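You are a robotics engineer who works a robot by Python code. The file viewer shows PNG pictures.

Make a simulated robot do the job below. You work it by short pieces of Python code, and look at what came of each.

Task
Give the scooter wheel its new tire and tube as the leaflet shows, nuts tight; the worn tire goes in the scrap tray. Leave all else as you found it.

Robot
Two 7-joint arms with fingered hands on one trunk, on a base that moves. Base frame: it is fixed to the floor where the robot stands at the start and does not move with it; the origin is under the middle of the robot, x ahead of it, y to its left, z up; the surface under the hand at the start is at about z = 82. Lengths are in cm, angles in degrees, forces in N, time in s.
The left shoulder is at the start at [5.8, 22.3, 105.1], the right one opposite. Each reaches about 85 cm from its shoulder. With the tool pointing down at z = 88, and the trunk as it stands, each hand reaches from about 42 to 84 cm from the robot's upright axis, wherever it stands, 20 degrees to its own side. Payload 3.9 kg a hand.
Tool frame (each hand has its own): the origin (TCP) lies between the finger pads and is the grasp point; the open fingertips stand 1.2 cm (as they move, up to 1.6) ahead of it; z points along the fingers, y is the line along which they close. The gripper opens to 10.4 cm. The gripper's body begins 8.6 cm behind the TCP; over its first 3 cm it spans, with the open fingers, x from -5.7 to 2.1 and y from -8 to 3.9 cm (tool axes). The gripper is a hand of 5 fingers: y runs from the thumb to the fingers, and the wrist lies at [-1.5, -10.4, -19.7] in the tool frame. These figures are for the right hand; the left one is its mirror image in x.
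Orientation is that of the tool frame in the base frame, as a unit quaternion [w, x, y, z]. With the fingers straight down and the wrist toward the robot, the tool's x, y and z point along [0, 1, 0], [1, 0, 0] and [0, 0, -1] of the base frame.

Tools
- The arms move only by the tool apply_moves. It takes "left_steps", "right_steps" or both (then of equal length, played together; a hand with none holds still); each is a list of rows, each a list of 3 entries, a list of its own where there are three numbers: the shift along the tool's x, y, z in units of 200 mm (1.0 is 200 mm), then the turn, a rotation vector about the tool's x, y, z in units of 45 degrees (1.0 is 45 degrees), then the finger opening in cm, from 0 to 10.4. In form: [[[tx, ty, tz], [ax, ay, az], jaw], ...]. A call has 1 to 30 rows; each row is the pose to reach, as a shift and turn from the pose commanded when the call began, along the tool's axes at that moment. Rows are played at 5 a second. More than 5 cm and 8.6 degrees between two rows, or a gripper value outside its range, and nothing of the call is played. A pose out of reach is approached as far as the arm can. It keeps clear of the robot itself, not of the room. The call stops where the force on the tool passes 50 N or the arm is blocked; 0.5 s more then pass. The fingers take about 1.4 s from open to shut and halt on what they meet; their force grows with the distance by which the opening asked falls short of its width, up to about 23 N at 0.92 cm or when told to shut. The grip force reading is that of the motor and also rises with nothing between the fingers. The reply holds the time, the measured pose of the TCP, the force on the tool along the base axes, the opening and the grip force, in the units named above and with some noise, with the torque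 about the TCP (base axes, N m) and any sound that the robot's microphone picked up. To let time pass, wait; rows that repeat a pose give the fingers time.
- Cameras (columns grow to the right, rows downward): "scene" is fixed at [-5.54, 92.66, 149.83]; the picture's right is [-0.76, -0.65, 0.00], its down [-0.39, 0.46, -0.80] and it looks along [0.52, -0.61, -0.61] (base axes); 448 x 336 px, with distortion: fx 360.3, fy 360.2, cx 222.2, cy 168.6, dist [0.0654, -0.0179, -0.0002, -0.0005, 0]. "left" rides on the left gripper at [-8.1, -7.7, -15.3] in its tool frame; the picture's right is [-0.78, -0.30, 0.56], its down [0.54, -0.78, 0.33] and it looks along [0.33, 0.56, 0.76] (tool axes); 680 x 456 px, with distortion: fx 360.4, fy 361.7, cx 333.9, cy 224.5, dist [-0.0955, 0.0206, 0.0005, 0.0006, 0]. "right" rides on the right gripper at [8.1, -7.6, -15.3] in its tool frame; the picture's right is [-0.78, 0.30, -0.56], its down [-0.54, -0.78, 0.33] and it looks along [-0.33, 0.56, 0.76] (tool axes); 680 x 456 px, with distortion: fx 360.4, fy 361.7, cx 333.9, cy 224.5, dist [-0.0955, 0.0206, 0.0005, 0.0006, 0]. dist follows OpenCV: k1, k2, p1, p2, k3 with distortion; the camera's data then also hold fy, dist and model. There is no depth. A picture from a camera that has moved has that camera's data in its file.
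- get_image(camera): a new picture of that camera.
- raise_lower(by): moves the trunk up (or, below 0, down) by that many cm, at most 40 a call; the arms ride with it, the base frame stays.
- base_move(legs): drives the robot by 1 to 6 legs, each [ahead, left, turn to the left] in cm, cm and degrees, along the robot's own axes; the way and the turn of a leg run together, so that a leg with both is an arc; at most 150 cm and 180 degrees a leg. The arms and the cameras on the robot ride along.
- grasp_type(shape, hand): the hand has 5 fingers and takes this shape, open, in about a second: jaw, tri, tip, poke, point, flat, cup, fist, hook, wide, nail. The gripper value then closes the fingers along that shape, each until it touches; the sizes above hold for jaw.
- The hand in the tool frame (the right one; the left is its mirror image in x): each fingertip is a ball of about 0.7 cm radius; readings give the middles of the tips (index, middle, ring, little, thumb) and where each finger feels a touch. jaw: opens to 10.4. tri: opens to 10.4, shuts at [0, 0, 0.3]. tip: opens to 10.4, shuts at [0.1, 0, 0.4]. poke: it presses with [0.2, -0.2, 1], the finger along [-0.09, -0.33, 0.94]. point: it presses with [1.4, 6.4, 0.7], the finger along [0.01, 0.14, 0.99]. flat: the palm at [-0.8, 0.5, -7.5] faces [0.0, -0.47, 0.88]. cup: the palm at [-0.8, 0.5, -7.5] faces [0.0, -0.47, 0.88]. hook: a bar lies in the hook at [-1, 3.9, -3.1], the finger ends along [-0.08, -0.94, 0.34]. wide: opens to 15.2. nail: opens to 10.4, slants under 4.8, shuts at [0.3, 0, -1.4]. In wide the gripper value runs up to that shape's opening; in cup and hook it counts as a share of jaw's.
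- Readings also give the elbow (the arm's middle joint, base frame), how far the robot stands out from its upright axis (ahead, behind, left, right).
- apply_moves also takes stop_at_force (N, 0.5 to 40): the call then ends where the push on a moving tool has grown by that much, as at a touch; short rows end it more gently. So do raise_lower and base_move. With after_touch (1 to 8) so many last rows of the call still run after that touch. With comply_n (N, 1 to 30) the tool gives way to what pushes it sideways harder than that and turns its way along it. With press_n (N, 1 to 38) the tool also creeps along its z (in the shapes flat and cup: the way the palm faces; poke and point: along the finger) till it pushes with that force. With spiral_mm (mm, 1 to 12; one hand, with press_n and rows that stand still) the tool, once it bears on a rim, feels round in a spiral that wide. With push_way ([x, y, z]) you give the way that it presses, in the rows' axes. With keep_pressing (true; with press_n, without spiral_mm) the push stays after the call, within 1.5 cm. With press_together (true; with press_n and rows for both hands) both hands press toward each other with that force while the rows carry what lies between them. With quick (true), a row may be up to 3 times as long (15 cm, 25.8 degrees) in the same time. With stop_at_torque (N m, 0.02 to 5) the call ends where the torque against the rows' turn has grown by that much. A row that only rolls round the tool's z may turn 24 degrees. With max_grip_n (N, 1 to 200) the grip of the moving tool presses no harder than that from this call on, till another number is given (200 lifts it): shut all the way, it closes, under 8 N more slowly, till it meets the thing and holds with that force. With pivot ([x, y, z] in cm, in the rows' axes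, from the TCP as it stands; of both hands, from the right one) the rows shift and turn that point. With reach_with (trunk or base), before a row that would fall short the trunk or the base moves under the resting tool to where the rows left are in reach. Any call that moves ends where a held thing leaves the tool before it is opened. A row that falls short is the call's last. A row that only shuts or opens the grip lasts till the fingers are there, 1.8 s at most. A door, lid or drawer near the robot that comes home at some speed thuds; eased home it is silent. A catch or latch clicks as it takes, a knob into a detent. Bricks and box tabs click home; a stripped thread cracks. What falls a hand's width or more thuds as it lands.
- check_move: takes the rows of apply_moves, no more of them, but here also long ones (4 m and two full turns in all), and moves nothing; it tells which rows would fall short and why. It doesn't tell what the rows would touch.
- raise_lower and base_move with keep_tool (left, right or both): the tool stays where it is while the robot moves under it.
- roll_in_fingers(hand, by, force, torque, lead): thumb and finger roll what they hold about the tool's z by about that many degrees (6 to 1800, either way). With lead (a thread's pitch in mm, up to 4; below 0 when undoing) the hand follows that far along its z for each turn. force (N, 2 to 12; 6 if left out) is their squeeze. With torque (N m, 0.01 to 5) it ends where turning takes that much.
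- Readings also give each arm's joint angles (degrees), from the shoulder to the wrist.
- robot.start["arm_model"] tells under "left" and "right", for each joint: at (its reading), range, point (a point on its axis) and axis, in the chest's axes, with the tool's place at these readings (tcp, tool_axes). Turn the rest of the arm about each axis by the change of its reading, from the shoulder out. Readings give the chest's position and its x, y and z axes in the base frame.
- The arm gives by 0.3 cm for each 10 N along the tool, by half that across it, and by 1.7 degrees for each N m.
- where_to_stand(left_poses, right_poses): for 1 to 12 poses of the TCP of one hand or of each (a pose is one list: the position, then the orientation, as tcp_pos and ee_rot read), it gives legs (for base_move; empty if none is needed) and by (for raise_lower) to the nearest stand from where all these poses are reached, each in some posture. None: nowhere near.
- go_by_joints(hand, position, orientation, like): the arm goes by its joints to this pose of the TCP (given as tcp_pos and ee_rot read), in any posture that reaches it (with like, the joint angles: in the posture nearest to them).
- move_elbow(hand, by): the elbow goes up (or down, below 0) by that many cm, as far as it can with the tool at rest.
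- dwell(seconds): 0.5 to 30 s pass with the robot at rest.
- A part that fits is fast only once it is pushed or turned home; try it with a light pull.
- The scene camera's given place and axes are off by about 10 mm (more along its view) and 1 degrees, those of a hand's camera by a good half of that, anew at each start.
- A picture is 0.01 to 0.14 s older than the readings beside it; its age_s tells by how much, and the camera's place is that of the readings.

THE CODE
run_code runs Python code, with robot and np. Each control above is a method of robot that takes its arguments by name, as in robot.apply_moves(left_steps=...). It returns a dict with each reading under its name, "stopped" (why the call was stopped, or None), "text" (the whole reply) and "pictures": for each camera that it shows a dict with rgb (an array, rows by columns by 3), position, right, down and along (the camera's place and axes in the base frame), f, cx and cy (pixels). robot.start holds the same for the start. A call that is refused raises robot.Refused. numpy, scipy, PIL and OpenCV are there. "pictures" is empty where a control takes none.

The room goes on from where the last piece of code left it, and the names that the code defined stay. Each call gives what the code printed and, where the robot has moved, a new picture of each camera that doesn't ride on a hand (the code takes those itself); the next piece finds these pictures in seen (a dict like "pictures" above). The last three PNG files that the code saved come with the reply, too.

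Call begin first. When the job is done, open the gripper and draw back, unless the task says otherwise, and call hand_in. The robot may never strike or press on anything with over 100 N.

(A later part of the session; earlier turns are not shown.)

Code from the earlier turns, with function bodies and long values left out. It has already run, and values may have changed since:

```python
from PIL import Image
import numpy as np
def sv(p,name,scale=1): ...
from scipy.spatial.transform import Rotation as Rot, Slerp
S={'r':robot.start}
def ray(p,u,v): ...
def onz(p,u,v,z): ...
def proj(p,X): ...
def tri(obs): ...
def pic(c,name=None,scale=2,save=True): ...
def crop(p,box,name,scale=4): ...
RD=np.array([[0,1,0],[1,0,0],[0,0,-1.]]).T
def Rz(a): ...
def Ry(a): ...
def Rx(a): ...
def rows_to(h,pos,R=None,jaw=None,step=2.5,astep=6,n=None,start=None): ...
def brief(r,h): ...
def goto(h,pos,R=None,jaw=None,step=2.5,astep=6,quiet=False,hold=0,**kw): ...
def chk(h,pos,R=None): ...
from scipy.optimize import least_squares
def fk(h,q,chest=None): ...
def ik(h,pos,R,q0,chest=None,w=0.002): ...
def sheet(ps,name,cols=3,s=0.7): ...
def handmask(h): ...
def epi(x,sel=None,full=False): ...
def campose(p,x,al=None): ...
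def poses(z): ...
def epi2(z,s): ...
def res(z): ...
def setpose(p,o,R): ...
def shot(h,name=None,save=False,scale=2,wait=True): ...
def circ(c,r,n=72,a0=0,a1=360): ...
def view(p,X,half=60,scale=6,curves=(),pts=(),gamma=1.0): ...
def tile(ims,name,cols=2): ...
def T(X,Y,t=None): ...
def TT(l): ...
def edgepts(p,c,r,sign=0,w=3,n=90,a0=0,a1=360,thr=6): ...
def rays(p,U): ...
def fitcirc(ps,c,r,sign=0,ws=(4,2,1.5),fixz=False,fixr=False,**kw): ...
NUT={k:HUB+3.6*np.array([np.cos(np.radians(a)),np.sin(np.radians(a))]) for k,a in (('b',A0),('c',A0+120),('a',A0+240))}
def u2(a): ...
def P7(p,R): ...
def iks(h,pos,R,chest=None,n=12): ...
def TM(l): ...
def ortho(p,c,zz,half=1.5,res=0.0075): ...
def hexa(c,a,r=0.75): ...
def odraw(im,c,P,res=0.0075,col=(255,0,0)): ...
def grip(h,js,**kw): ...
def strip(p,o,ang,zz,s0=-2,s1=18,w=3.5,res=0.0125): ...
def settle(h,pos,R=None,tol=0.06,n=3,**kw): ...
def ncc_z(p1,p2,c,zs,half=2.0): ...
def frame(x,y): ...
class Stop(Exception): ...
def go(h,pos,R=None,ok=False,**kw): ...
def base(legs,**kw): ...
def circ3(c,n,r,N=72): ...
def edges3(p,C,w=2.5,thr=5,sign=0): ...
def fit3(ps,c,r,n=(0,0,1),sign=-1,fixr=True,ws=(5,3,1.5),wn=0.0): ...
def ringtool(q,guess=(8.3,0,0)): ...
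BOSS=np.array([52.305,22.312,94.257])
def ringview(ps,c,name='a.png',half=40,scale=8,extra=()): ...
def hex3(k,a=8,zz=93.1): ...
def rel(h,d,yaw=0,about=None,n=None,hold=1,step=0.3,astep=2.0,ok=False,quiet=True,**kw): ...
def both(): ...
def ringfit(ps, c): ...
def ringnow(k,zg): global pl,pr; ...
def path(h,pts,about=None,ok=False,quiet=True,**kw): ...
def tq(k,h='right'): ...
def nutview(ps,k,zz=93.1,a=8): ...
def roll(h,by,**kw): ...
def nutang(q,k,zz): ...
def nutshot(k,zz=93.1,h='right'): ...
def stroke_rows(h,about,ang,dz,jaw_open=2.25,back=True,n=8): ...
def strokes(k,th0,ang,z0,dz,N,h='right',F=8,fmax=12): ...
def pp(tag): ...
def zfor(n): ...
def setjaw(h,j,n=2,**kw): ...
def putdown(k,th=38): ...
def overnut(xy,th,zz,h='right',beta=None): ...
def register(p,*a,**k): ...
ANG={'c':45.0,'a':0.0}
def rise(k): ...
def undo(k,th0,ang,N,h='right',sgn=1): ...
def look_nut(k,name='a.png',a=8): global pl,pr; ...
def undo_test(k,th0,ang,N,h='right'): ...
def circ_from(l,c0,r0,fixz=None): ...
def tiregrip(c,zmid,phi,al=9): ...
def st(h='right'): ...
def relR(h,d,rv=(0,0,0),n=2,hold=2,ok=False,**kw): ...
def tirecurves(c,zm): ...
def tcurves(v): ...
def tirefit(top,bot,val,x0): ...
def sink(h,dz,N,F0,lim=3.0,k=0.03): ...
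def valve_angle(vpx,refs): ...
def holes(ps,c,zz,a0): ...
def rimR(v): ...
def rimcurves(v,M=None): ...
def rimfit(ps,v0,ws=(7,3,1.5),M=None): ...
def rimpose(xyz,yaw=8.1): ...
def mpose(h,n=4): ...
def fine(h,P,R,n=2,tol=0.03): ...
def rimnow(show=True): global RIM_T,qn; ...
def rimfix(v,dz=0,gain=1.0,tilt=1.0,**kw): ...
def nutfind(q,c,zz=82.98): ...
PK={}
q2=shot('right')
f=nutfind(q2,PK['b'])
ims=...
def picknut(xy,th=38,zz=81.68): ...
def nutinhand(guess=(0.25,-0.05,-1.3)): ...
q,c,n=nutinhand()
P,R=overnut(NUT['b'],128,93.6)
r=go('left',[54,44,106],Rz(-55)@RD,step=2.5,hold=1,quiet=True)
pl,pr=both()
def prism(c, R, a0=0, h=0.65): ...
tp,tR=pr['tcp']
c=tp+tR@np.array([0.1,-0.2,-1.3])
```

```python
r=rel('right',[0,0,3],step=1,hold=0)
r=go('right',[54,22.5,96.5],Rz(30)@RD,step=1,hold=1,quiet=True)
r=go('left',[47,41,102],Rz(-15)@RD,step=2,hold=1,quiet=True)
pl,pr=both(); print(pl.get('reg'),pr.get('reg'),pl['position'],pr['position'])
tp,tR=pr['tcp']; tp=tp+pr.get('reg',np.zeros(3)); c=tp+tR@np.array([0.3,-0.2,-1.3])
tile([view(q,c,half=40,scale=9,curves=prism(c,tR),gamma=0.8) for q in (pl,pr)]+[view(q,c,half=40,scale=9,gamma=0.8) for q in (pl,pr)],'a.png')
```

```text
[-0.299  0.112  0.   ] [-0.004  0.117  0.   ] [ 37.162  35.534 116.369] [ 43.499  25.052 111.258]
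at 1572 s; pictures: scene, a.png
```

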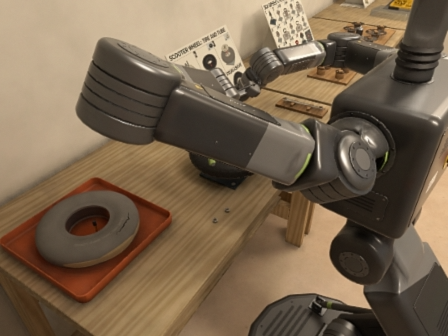

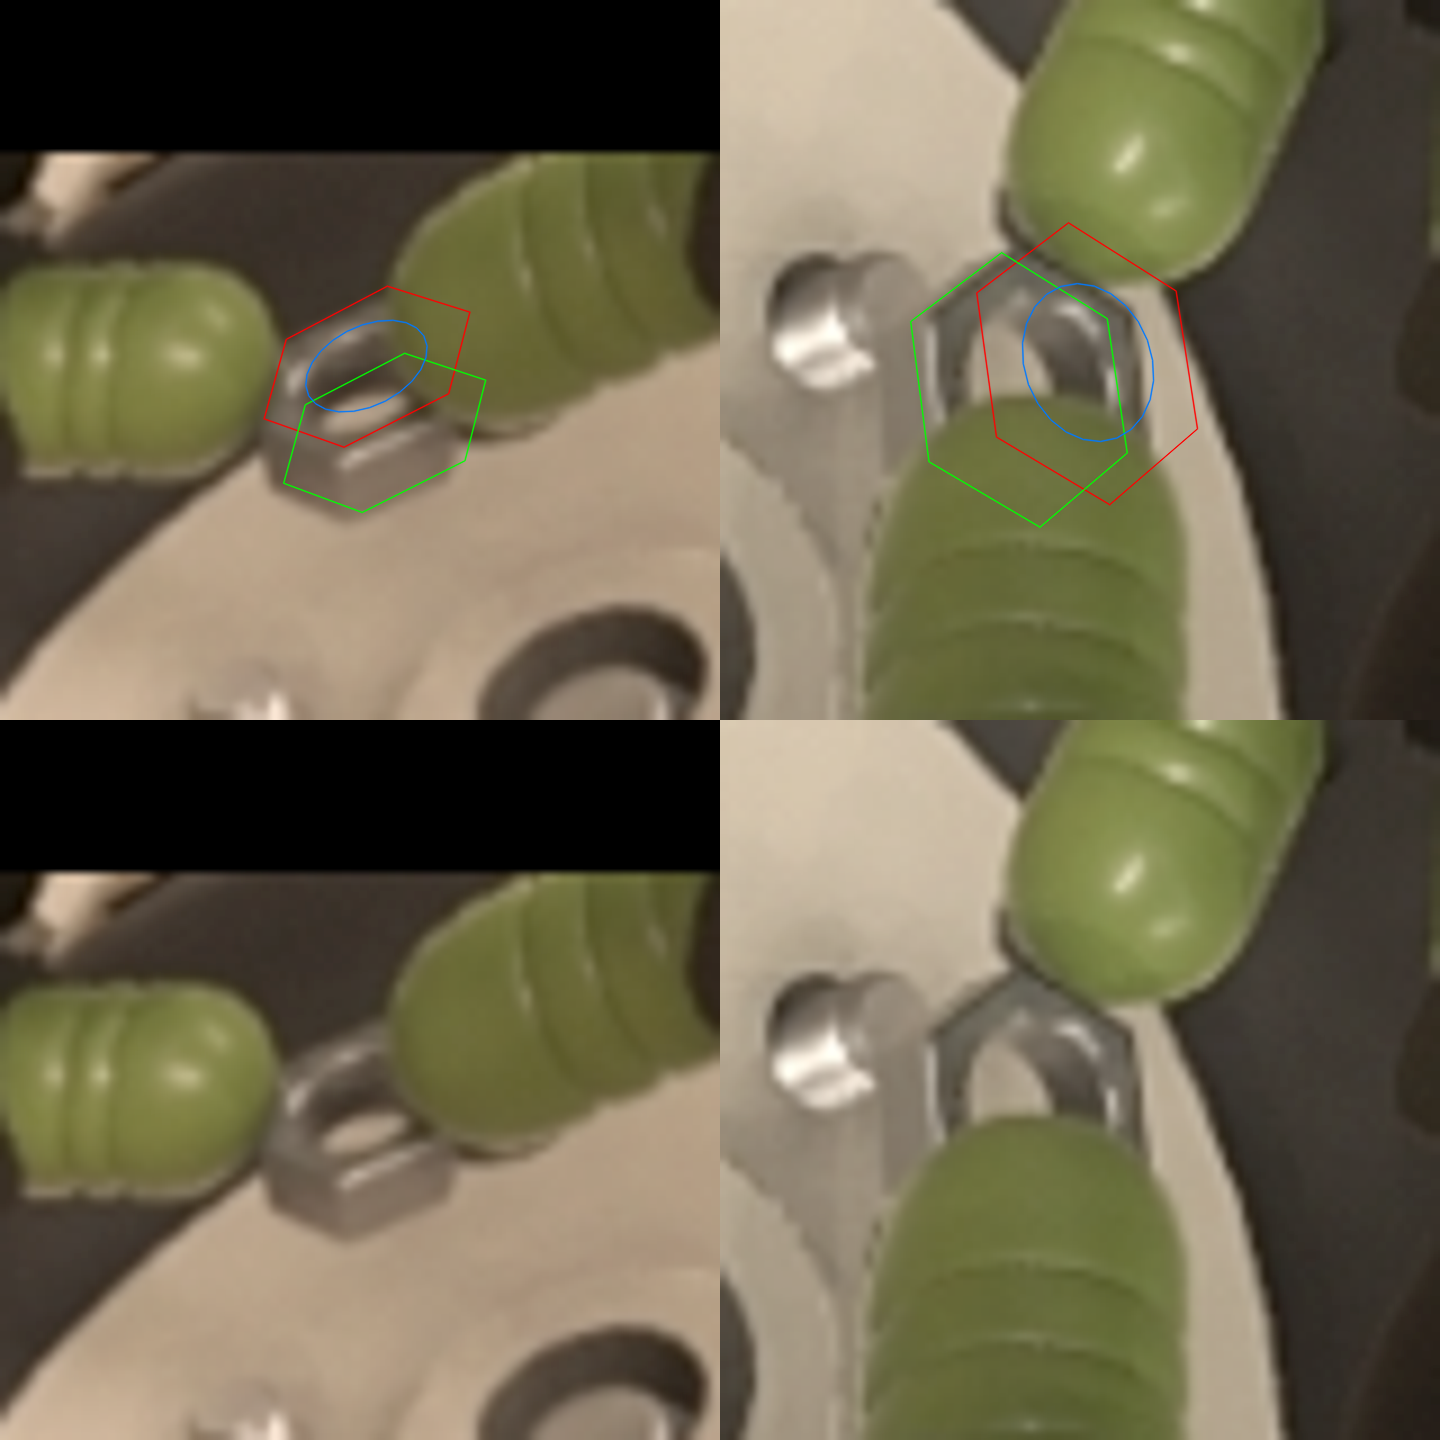

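```python
def nutfit(obs,c,R,t=None):
    def mk(v):
        Rn=R@Rot.from_rotvec(v[3:],degrees=True).as_matrix(); return c+R@v[:3],Rn
    def f(v):
        P=prism(*mk(v)); out=[]
        for X,Y,lev,k in obs:
            p,u,w=T(X,Y,t); out+=list(proj(p,P[lev][k])[0]-[u,w])
        return np.r_[out,v[3:]*0.01]
    s=least_squares(f,np.zeros(6)); print('res',np.abs(s.fun).max().round(2),s.x.round(2)); return mk(s.x)
obs=[(930,320,0,0),(1020,250,0,1),(1130,318,0,2),(880,338,1,0),(338,465,0,0),(346,521,1,0),(262,430,0,1),(272,483,1,1),(455,468,1,5)]
cn,Rn=nutfit(obs,c,tR); print('top',tR.T@(cn-tp),'bottom',tR.T@(cn+Rn[:,2]*0.65-tp))
tile([view(q,cn,half=40,scale=9,curves=prism(cn,Rn),gamma=0.8) for q in (pl,pr)],'a.png')
```

```text
res 2.77 [ 0.08 -0.1   0.15 -7.07 -4.83  0.85]
top [ 0.38  -0.296 -1.145] bottom [ 0.324 -0.217 -0.502]
at 1572 s; pictures: a.png
```

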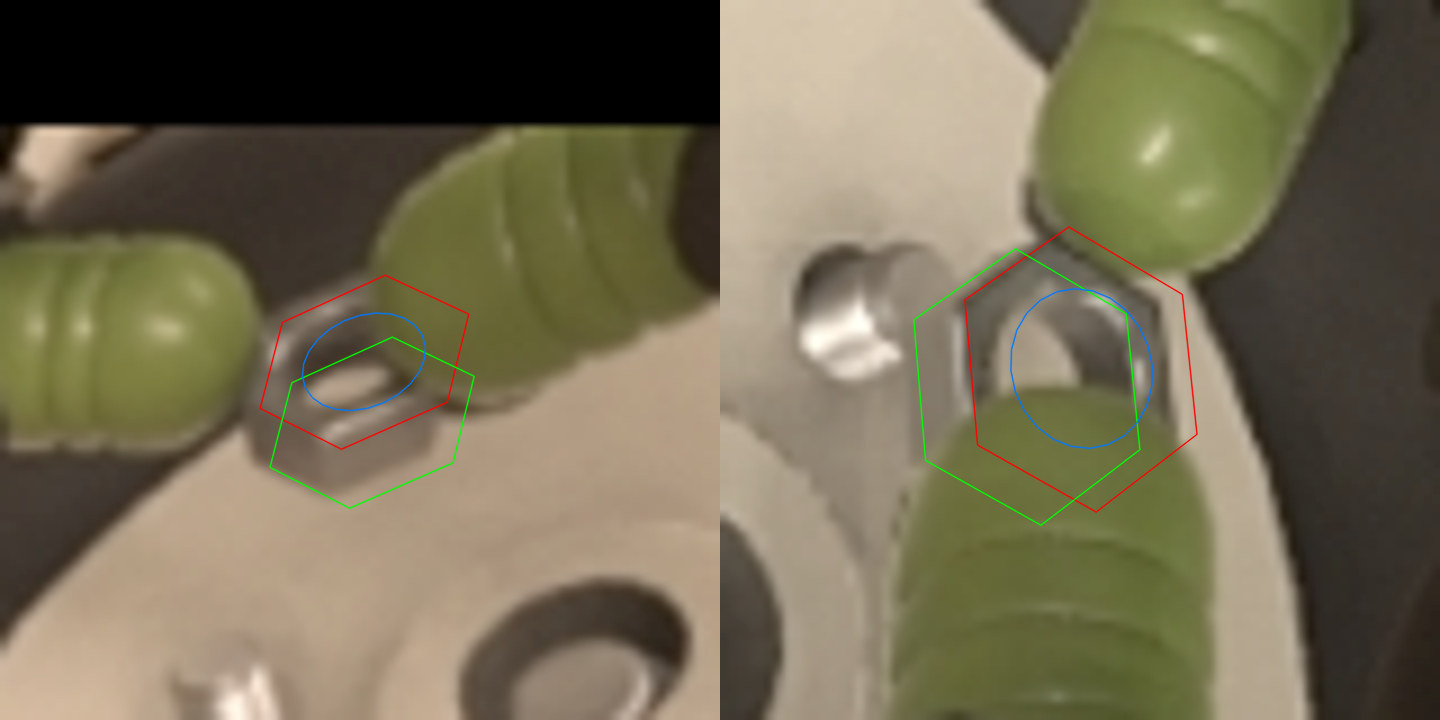

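```python
def nutfit(obs,c,R,t=None,prior=(-0.2,-0.95)):
    def mk(v):
        Rn=R@Rot.from_rotvec(v[3:6],degrees=True).as_matrix(); return c+R@v[:3],Rn
    def f(v):
        cn,Rn=mk(v); P=prism(cn,Rn); out=[]
        for X,Y,lev,k in obs:
            p,u,w=T(X,Y,t); out+=list(proj(p,P[lev][k])[0]-[u,w]+(v[6:8] if p['hand']=='left' else 0))
        m=R.T@(cn+Rn[:,2]*0.325-tp)
        return np.r_[out,v[3:6]*0.01,v[6:8]*0.1,(m[1]-prior[0])*3,(m[2]-prior[1])*3]
    s=least_squares(f,np.zeros(8)); print('res',np.abs(s.fun).max().round(2),s.x.round(2)); return mk(s.x)
c=tp+tR@np.array([0.3,-0.2,-1.3])
tile([view(q,c,half=40,scale=9) for q in (pl,pr)],'b.png')
cn,Rn=nutfit(obs,c,tR); print('top',tR.T@(cn-tp),'bottom',tR.T@(cn+Rn[:,2]*0.65-tp))
tile([view(q,cn,half=40,scale=9,curves=prism(cn,Rn),gamma=0.8) for q in (pl,pr)],'a.png')
import os; os.remove('b.png')
```

```text
res 0.97 [ 0.03 -0.08  0.35 -3.31 -4.06  1.03 -2.88 -3.01]
top [ 0.333 -0.283 -0.952] bottom [ 0.287 -0.245 -0.305]
at 1572 s; pictures: a.png
```

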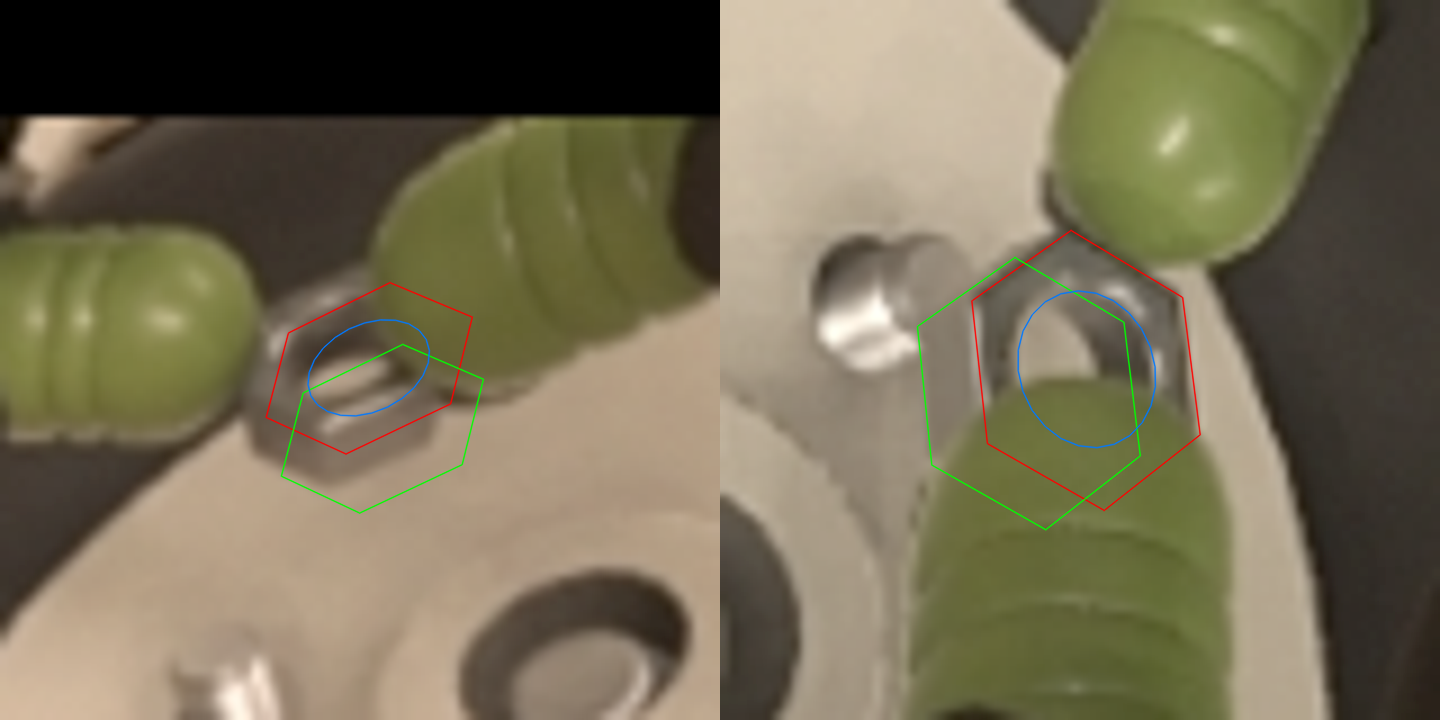

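```python
r=go('left',[52,42,104],Rz(-55)@RD,step=2,hold=1,quiet=True)
pl,pr=both(); print(pl.get('reg'),pr.get('reg'),pl['position'],pr['position'])
tp,tR=pr['tcp']; tp=tp+pr.get('reg',np.zeros(3)); c=tp+tR@np.array([0.333,-0.283,-0.952]); Rn=tR@Rot.from_rotvec([-3.3,-4,1],degrees=True).as_matrix()
tile([view(q,c,half=40,scale=9,curves=prism(c,Rn),gamma=0.8) for q in (pl,pr)]+[view(q,c,half=90,scale=4,curves=[circ(BOSS,0.835),circ(np.r_[NUT['b'],93.25],0.33),circ(np.r_[NUT['c'],93.25],0.33)],gamma=0.8) for q in (pl,pr)],'a.png')
```

```text
[-0.126  0.043  0.   ] [-0.017  0.115  0.   ] [ 40.936  43.852 118.269] [ 43.511  25.064 111.258]
at 1575 s; pictures: scene, a.png
```

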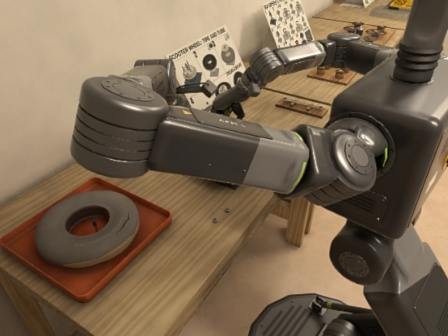

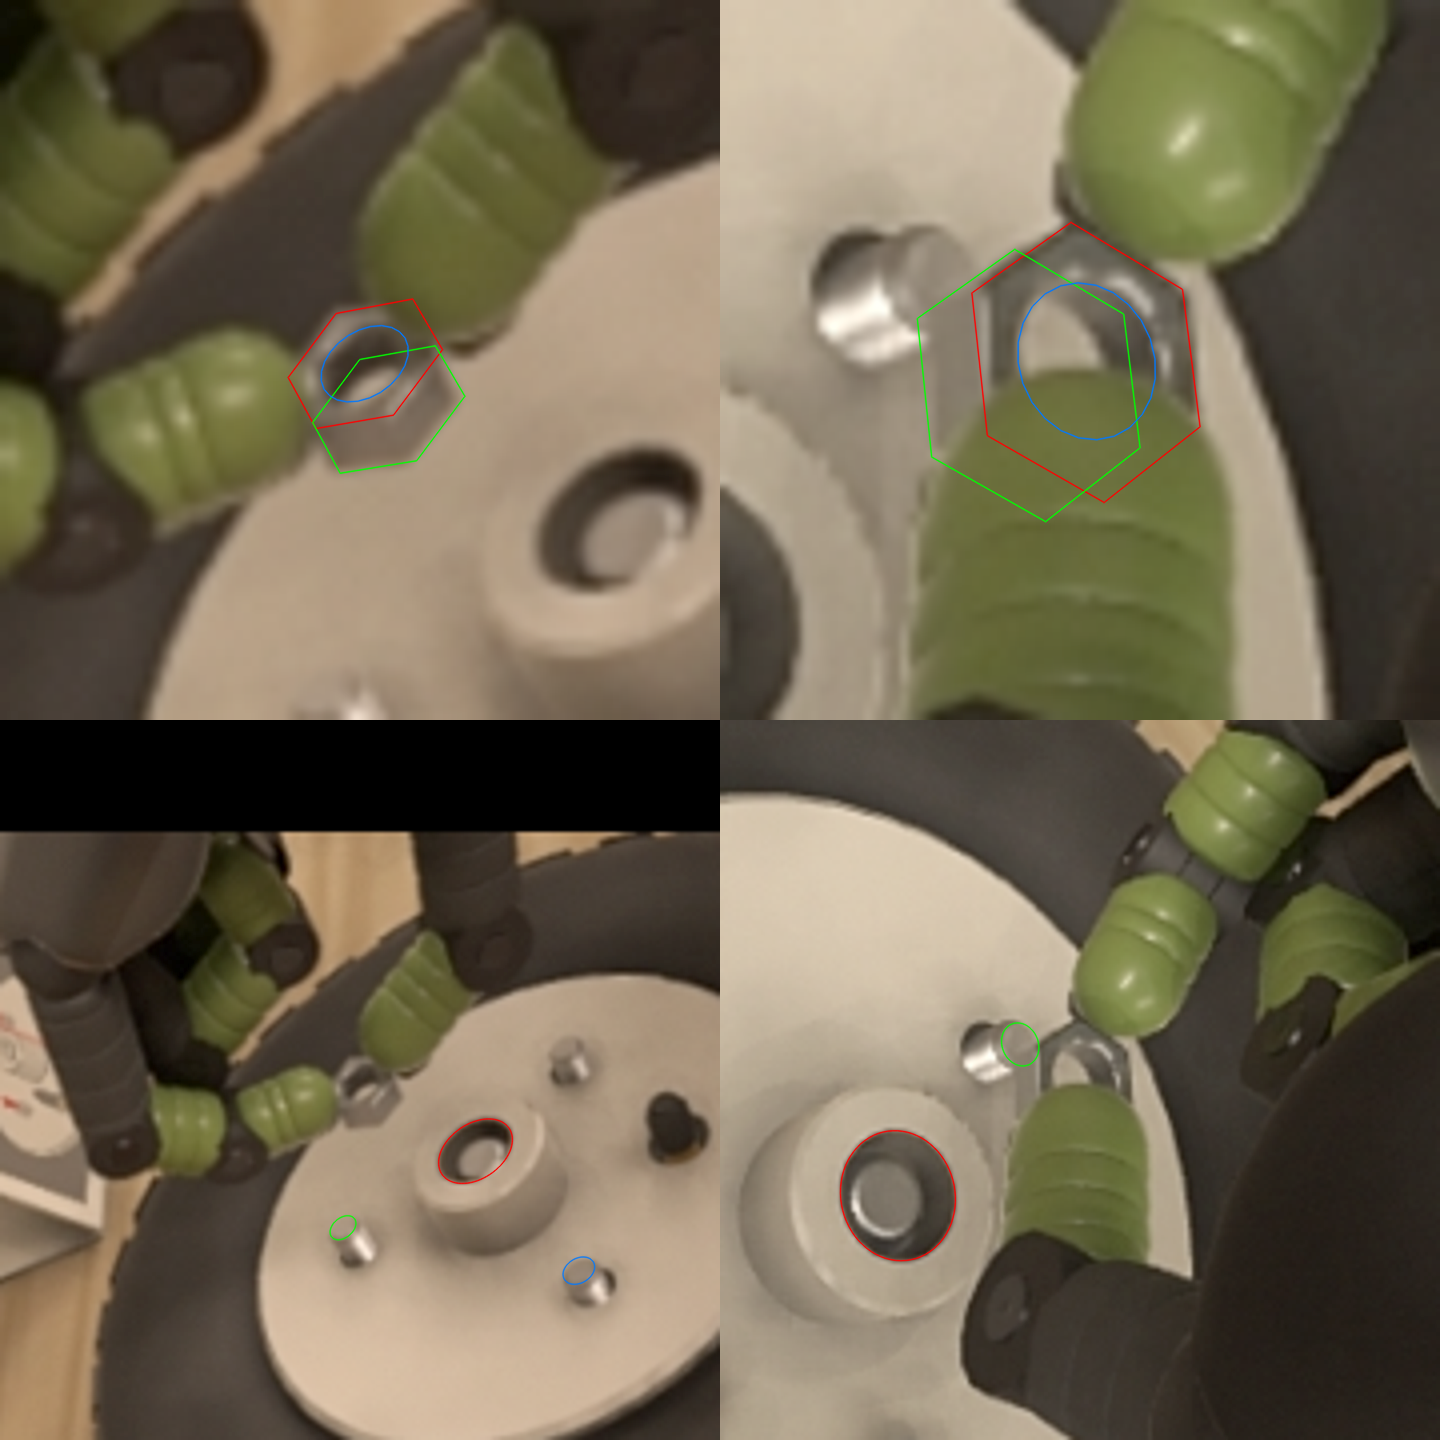

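```python
NB=np.array([0.27,-0.23,-0.35]); NR=Rot.from_rotvec([-3.3,-4,1],degrees=True).as_matrix()
def nutpose(k,th,zb,lev=1.0,beta=0):
    R=Rz(th)@RD@Ry(beta)@Rot.from_rotvec(-lev*Rot.from_matrix(NR).as_rotvec()*[1,1,0]).as_matrix()
    return np.r_[NUT[k],zb]-R@NB,R
def nutlook(k,name='a.png',left=False):
    global pl,pr
    pl,pr=both(); tp,tR=pr['tcp']; tp=tp+pr.get('reg',np.zeros(3)); b=tp+tR@NB; Rn=tR@NR; c=b-0.65*Rn[:,2]
    print('nut bottom off',(b[:2]-NUT[k]).round(3),'z %.2f'%b[2],'reg',pr.get('reg'),'F',S['r']['right_mean force'],'w',S['r']['right_gripper_width'])
    cv=prism(c,Rn)+[circ(np.r_[NUT[k],93.25],0.33),circ(np.r_[NUT[k],92.45],0.465)]
    qs=(pl,pr) if left else (pr,)
    tile([view(q,c,half=40,scale=9,curves=cv_,gamma=0.8) for cv_ in (cv,()) for q in qs],name)
    return b
r=go('left',[54,46,106],Rz(-55)@RD,step=2,quiet=True)
P,R=nutpose('b',128,96.3); go('right',P,R,step=1,quiet=True,hold=1)
P,R=nutpose('b',128,93.6); go('right',P,R,step=0.5,quiet=True,hold=2,stop_at_force=3)
b=nutlook('b')
```

```text
nut bottom off [0.111 0.003] z 93.81 reg [ 0.038 -0.004  0.   ] F [-0.05, 0.15, -0.21] w 0.66
at 1582 s; pictures: scene, a.png
```

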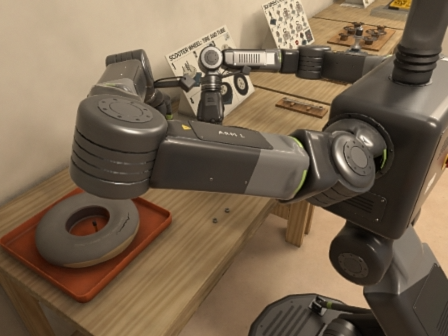

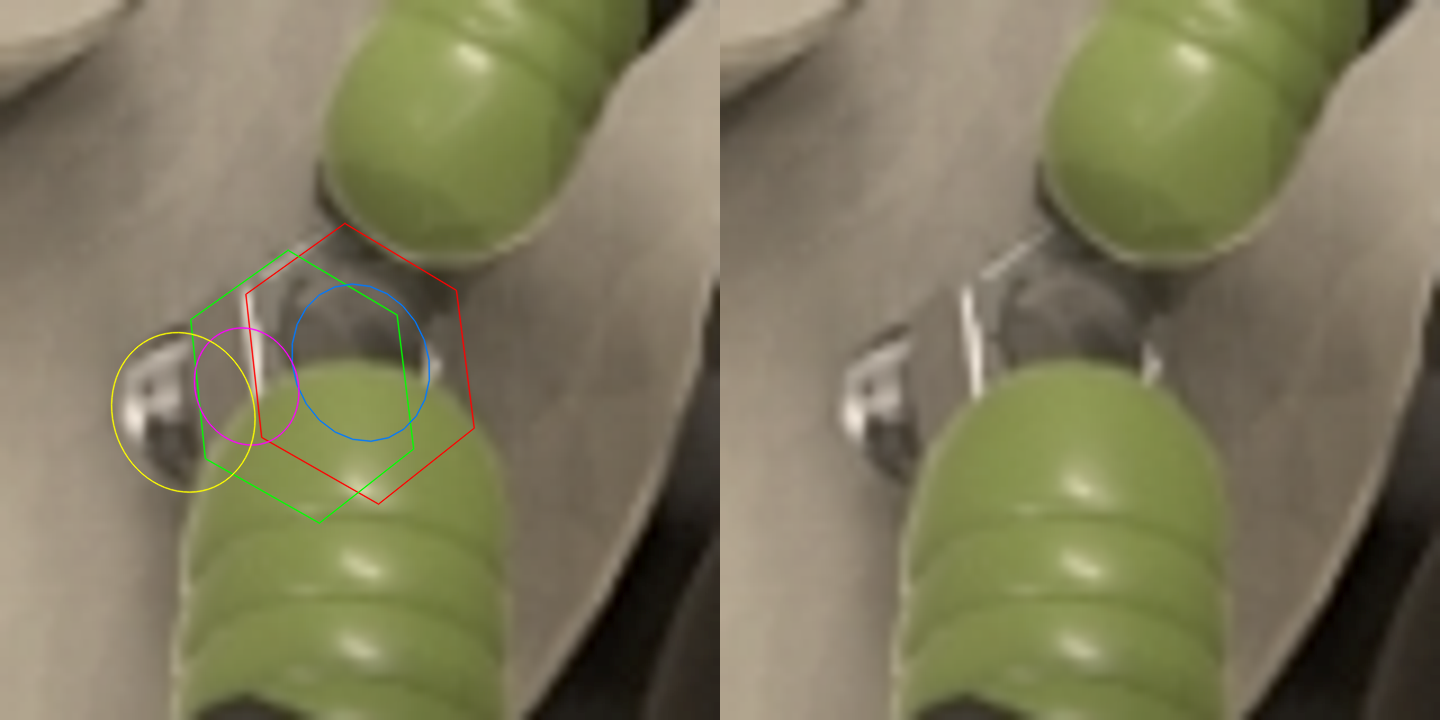

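```python
def nutdown(k,b,N=8,dz=-0.15,lim=0.8,gain=0.6):
    for i in range(N):
        relR('right',np.r_[(NUT[k]-b[:2])*gain,dz],n=1,hold=3); F=S['r']['right_mean force']
        b=nutlook(k)
        if (F[2]+S['r']['right_mean force'][2])/2>lim or b[2]<92.8: break
    return b
b=nutdown('b',b)
```

```text
nut bottom off [ 0.02  -0.044] z 93.57 reg [-0.011  0.048  0.   ] F [-0.17, 0.13, 0.05] w 0.66
nut bottom off [ 0.058 -0.1  ] z 93.46 reg [0.015 0.002 0.   ] F [-0.03, -0.11, 0.36] w 0.65
nut bottom off [-0.048 -0.006] z 93.25 reg [-0.031 -0.034  0.   ] F [1.04, -0.21, 1.32] w 0.64
at 1587 s; pictures: scene, a.png
```

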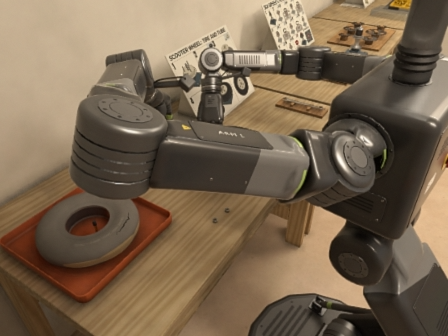

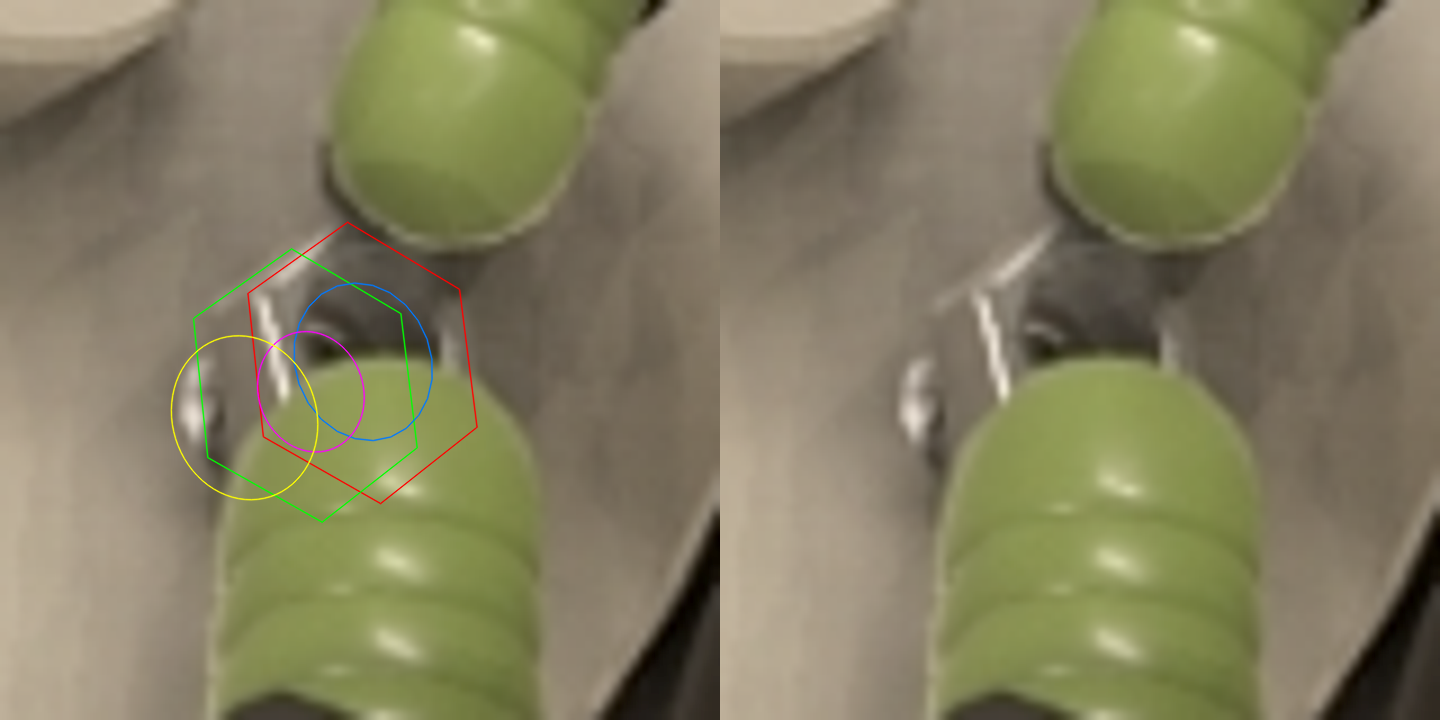

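```python
relR('right',[0.1,0,-0.05],n=1,hold=3); b=nutlook('b','a.png')
relR('right',[0.03,0,-0.12],n=1,hold=3); b=nutlook('b','b.png')
```

```text
nut bottom off [-0.015  0.003] z 93.21 reg [-0.027 -0.035  0.   ] F [0.97, -1.56, 2.11] w 0.65
nut bottom off [-0.006  0.041] z 93.17 reg [-0.089 -0.027  0.   ] F [-0.23, -1.69, 0.2] w 0.64
at 1590 s; pictures: scene, a.png, b.png
```

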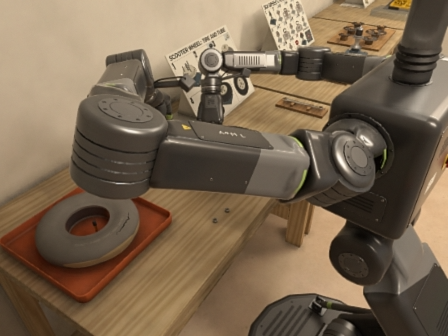

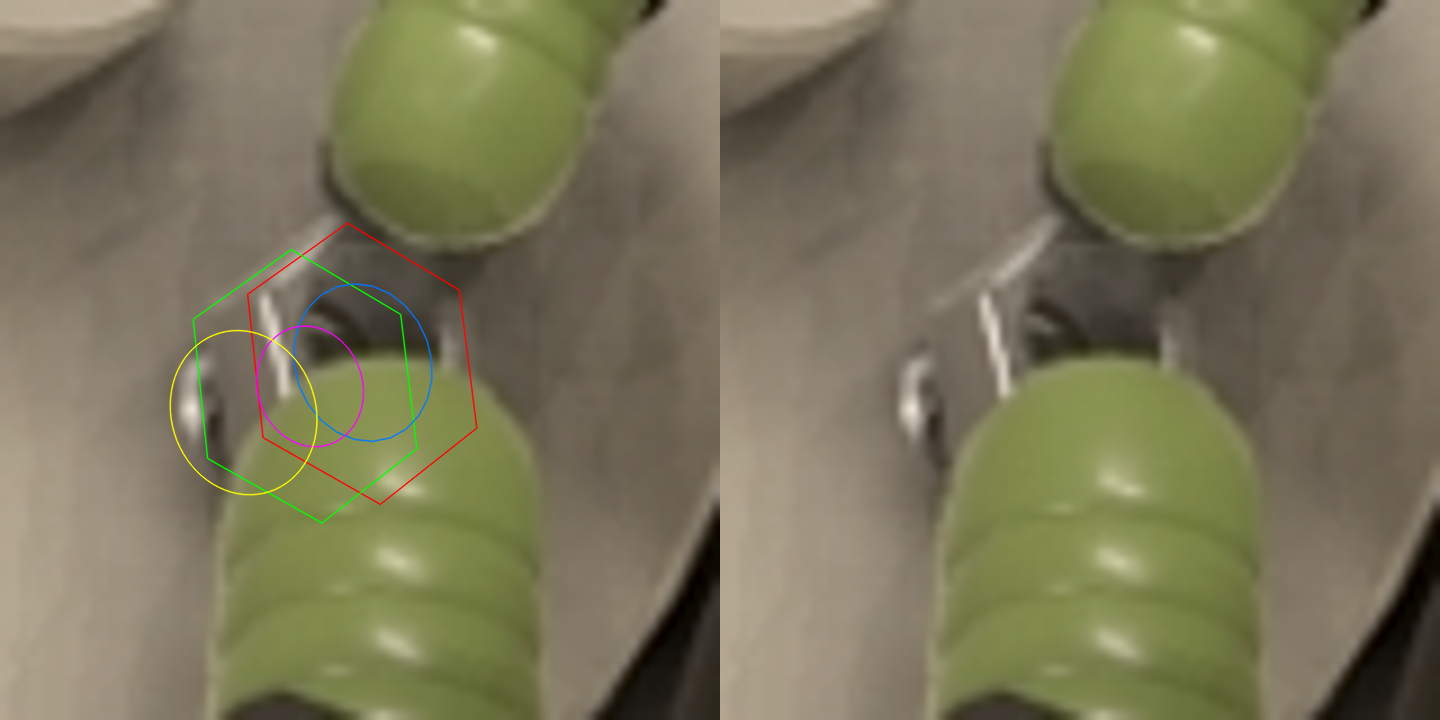

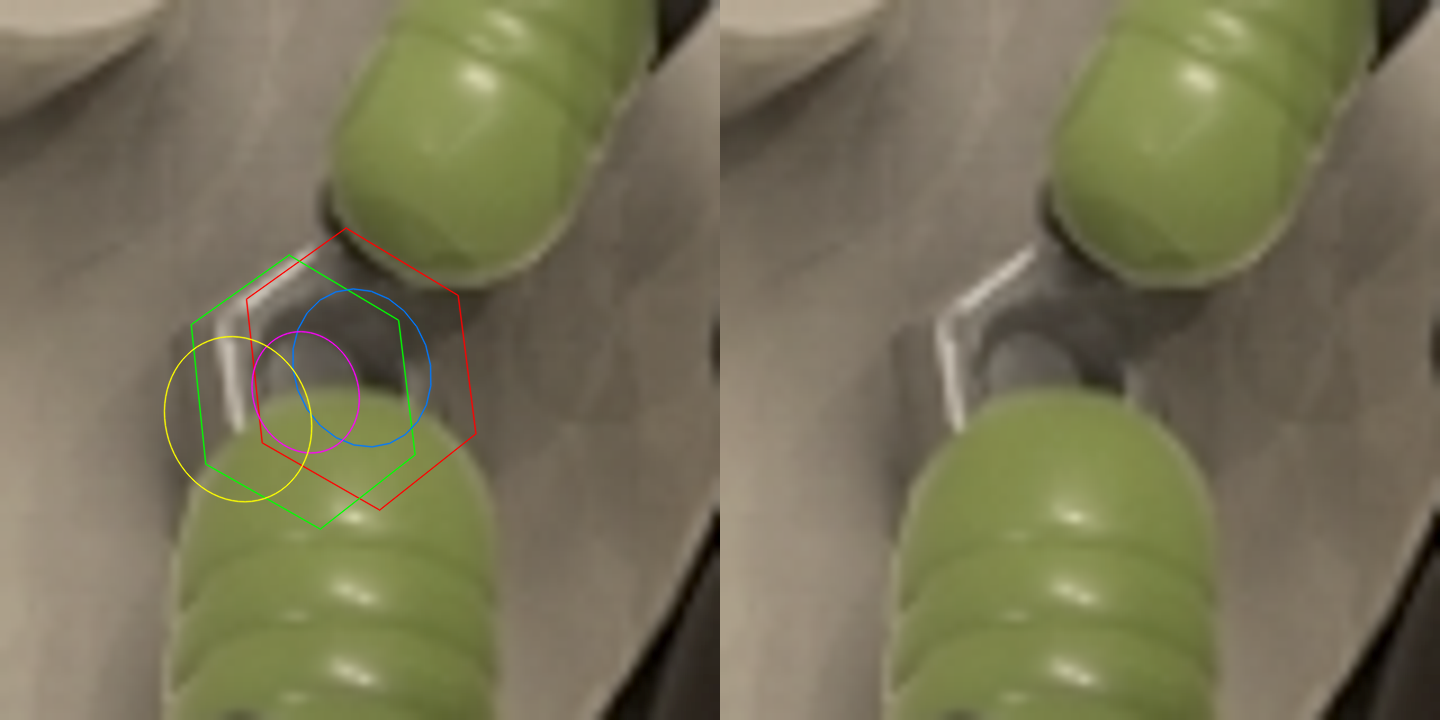

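```python
relR('right',[0,-0.1,-0.08],n=1,hold=3); st()
if S['r']['right_mean force'][2]<0.8: relR('right',[0,0,-0.1],n=1,hold=3); st()
b=nutlook('b','a.png')
r=rel('right',[0,0,-0.05],yaw=-58,about=NUT['b'],astep=5,hold=3); st(); tq('b')
b=nutlook('b','b.png')
```

```text
[56.   23.19 92.77] F [1.51, -0.92, 2.47] Ttool [0.   0.04 0.02] w 0.68 gf 8.1 tipz [-1.38, -5.73, -6.46, -7.06, -1.36]
nut bottom off [-0.009  0.024] z 93.15 reg [-0.08  -0.034  0.   ] F [2.23, 0.11, 2.89] w 0.68
[56.08 22.88 92.74] F [0.35, 1.57, 2.93] Ttool [-0.01  0.   -0.  ] w 0.68 gf 8.0 tipz [-1.42, -5.73, -6.46, -7.06, -1.52]
yaw 70.2 tq 0.00 F [1.  2.1 3.2] T [0.01 0.   0.  ] w 0.68 gf 8.0 tips [[0.42, 1.02, -1.42], [-0.79, -0.27, -5.73], [0.19, -1.43, -1.52]] []
nut bottom off [-0.142 -0.047] z 93.12 reg [-0.058  0.006  0.   ] F [0.79, 1.31, 2.9] w 0.68
at 1595 s; pictures: scene, a.png, b.png
```

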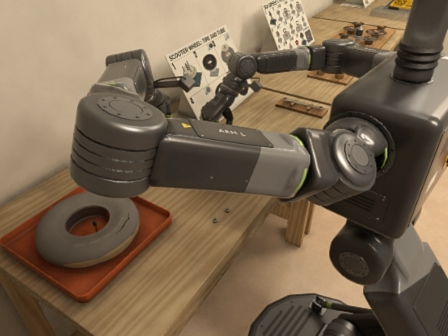

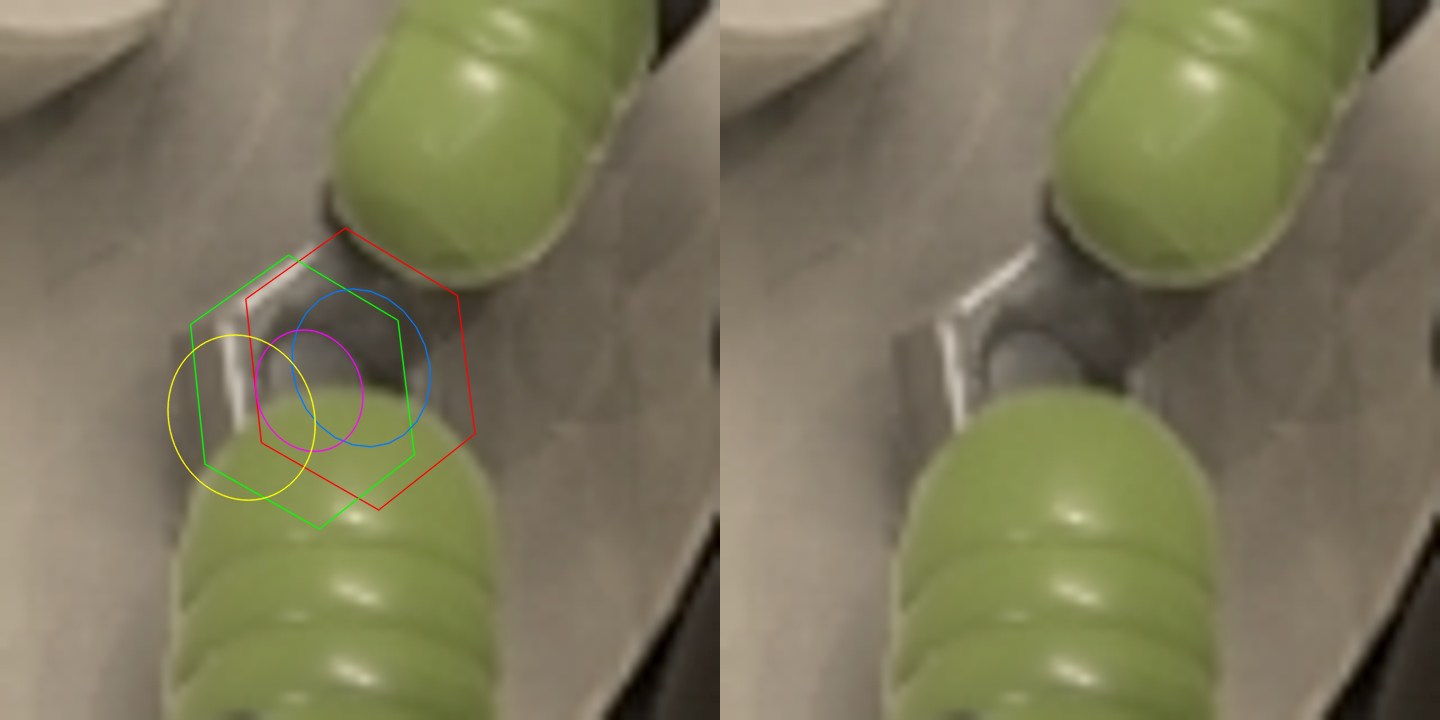

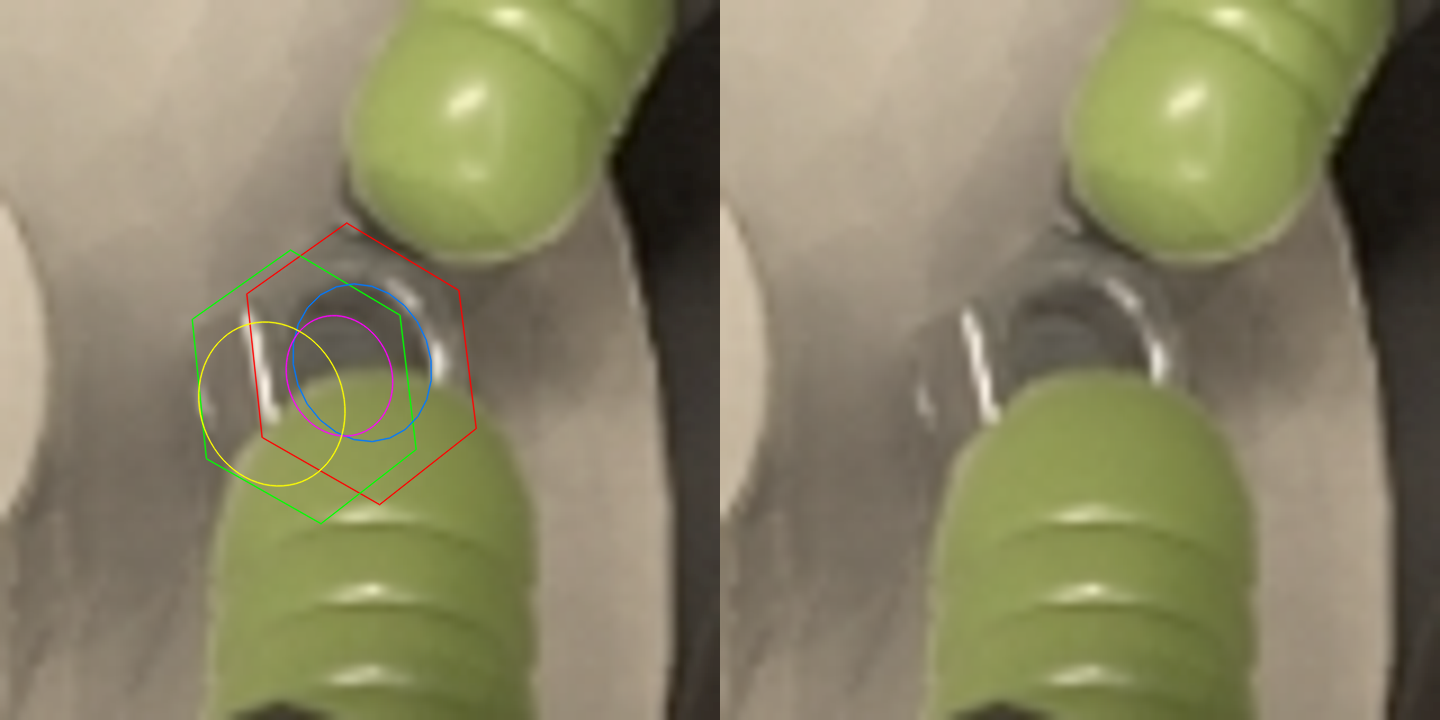

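```python
relR('right',[0,0.04,0.08],n=1,hold=1)
setjaw('right',1.4,2); setjaw('right',2.25,2)
ANG['b']=1440
r=rel('right',[0,0,3.5],step=0.7)
r=go('right',[58,21,97],Rz(60)@RD,step=1,quiet=True,hold=1)
r=go('left',[53,43,104],Rz(-55)@RD,step=2,quiet=True,hold=1)
look_nut('b',a=40)
```

```text
at 1602 s; pictures: scene, a.png
```

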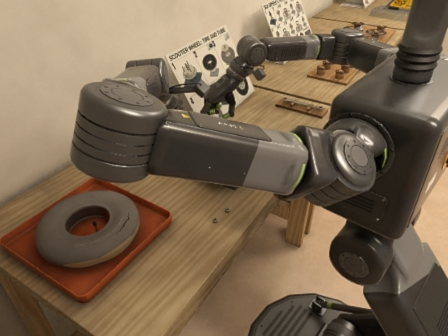

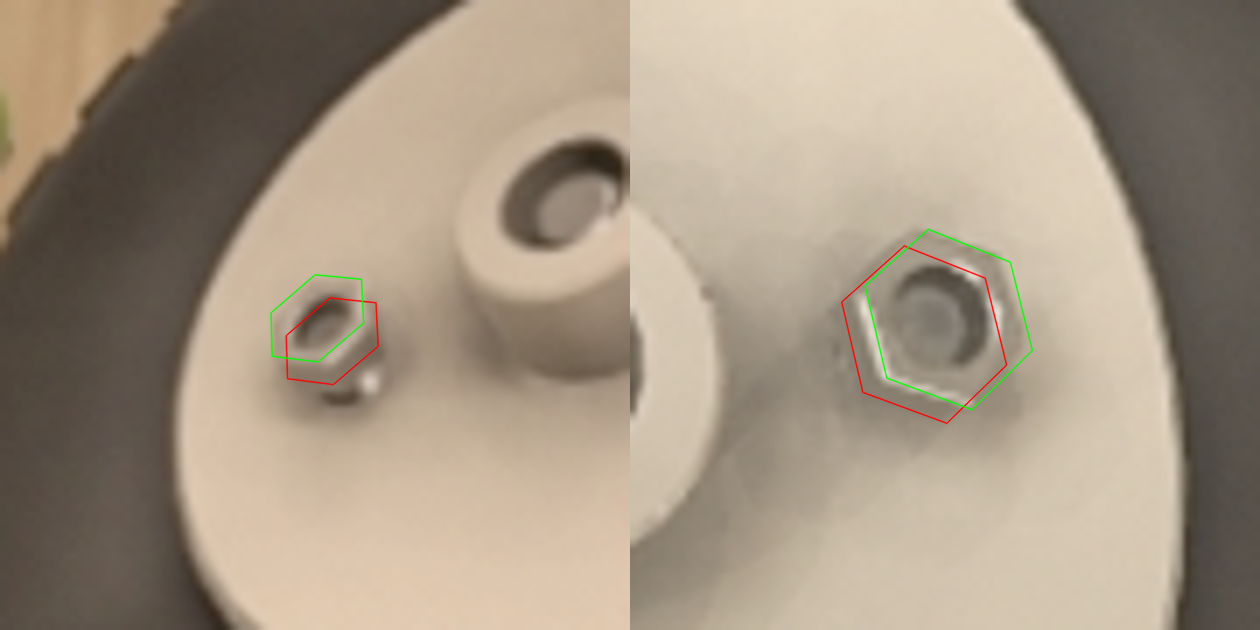

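```python
r=go('left',[54,47,106],Rz(-55)@RD,step=2,quiet=True)
P,R=overnut(NUT['b'],100,95.5); go('right',P,R,jaw=2.25,step=1,quiet=True)
P,R=overnut(NUT['b'],130,93.5); go('right',P,R,step=0.7,quiet=True,hold=1)
P,R=overnut(NUT['b'],130,92.15); go('right',P,R,step=0.3,quiet=True,hold=1,stop_at_force=4); st()
ANG['b']=1380
undo('b',130,-60,6)
def pulltest(k,h='right'):
    grip(h,[0,0,0],max_grip_n=8); log=[]; up=0
    for j in range(2):
        r=rel(h,[0,0,0.2],n=1,hold=3,ok=True); up+=0.2; log.append((r[h+'_mean force'],r[h+'_gripper_width']))
        if r[h+'_mean force'][2]<-1.2: break
    print('pull',log)
    if r[h+'_gripper_width']>0.5: rel(h,[0,0,-up],n=2,hold=0)
    setjaw(h,2.25)
pulltest('b')
look_nut('b',a=40)
```

```text
[55.98 23.03 92.25] F [0.7, 0.0, 0.3] Ttool [-0.01  0.01  0.01] w 2.18 gf 0.1 tipz [-1.3, -4.71, -5.6, -6.27, -1.57]
b 1020 [56.07, 22.99, 91.9]
right t 1654.6 pos [55.97, 23.04, 91.94] q [0.001, -0.342, 0.94, 0.0] F [-1.6, 0.9, -0.3] T [-0.04, -0.03, 0.02] w 0.69 gf 7.7 stop None
   >> left_mean force: [-0.16, 0.13, -0.1]
   >> right_mean force: [-0.78, 0.62, 0.21]
   >> right_touch: [[0.36, 0.6, -1.33], -, -, -, [0.31, -0.64, -1.4]]
   >> right joints allow a turn about the tool's z of: [240.0, -90.0]
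   tips [[0.23, 1.0, -1.3], [-0.79, -0.41, -5.51], [-2.51, -0.67, -6.3], [-3.64, -0.76, -6.82], [0.33, -1.18, -1.51]]
pull [([-1.81, 2.6, -1.47], 0.64)]
at 1658 s; pictures: scene, a.png
```

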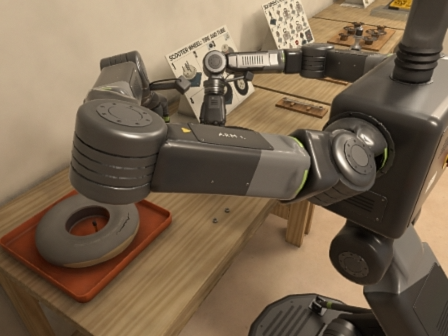

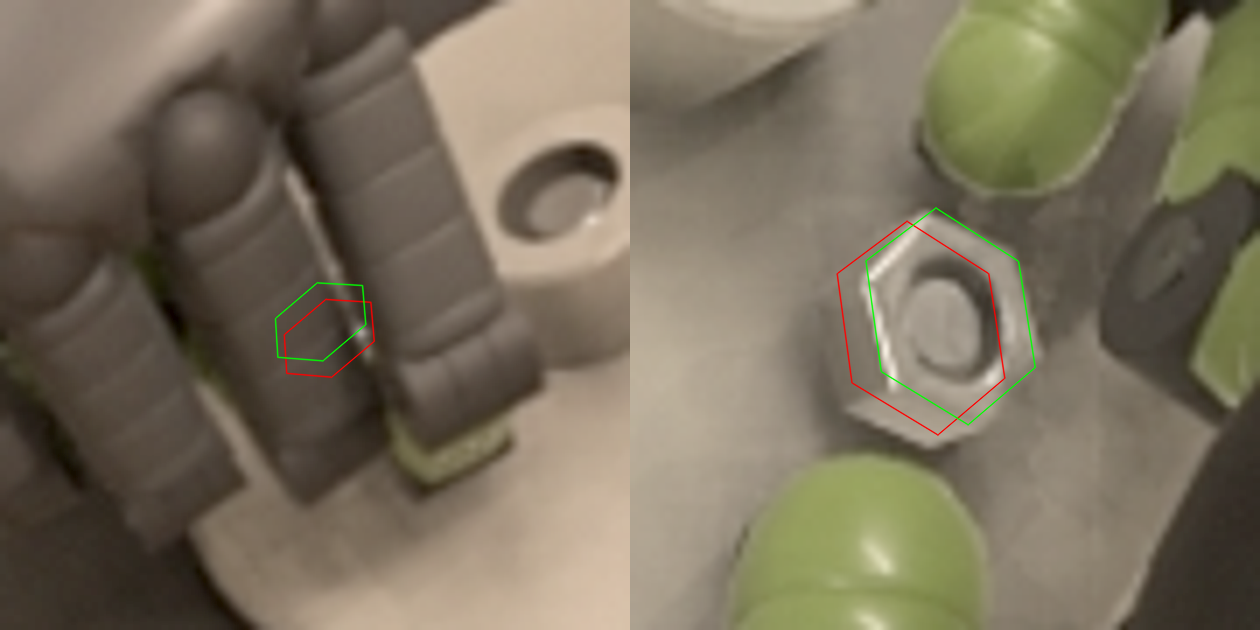

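```python
undo('b',130,-60,15)
look_nut('b',a=40)
```

```text
b 120 [55.99, 22.8, 91.79]
at 1766 s; pictures: scene, a.png
```

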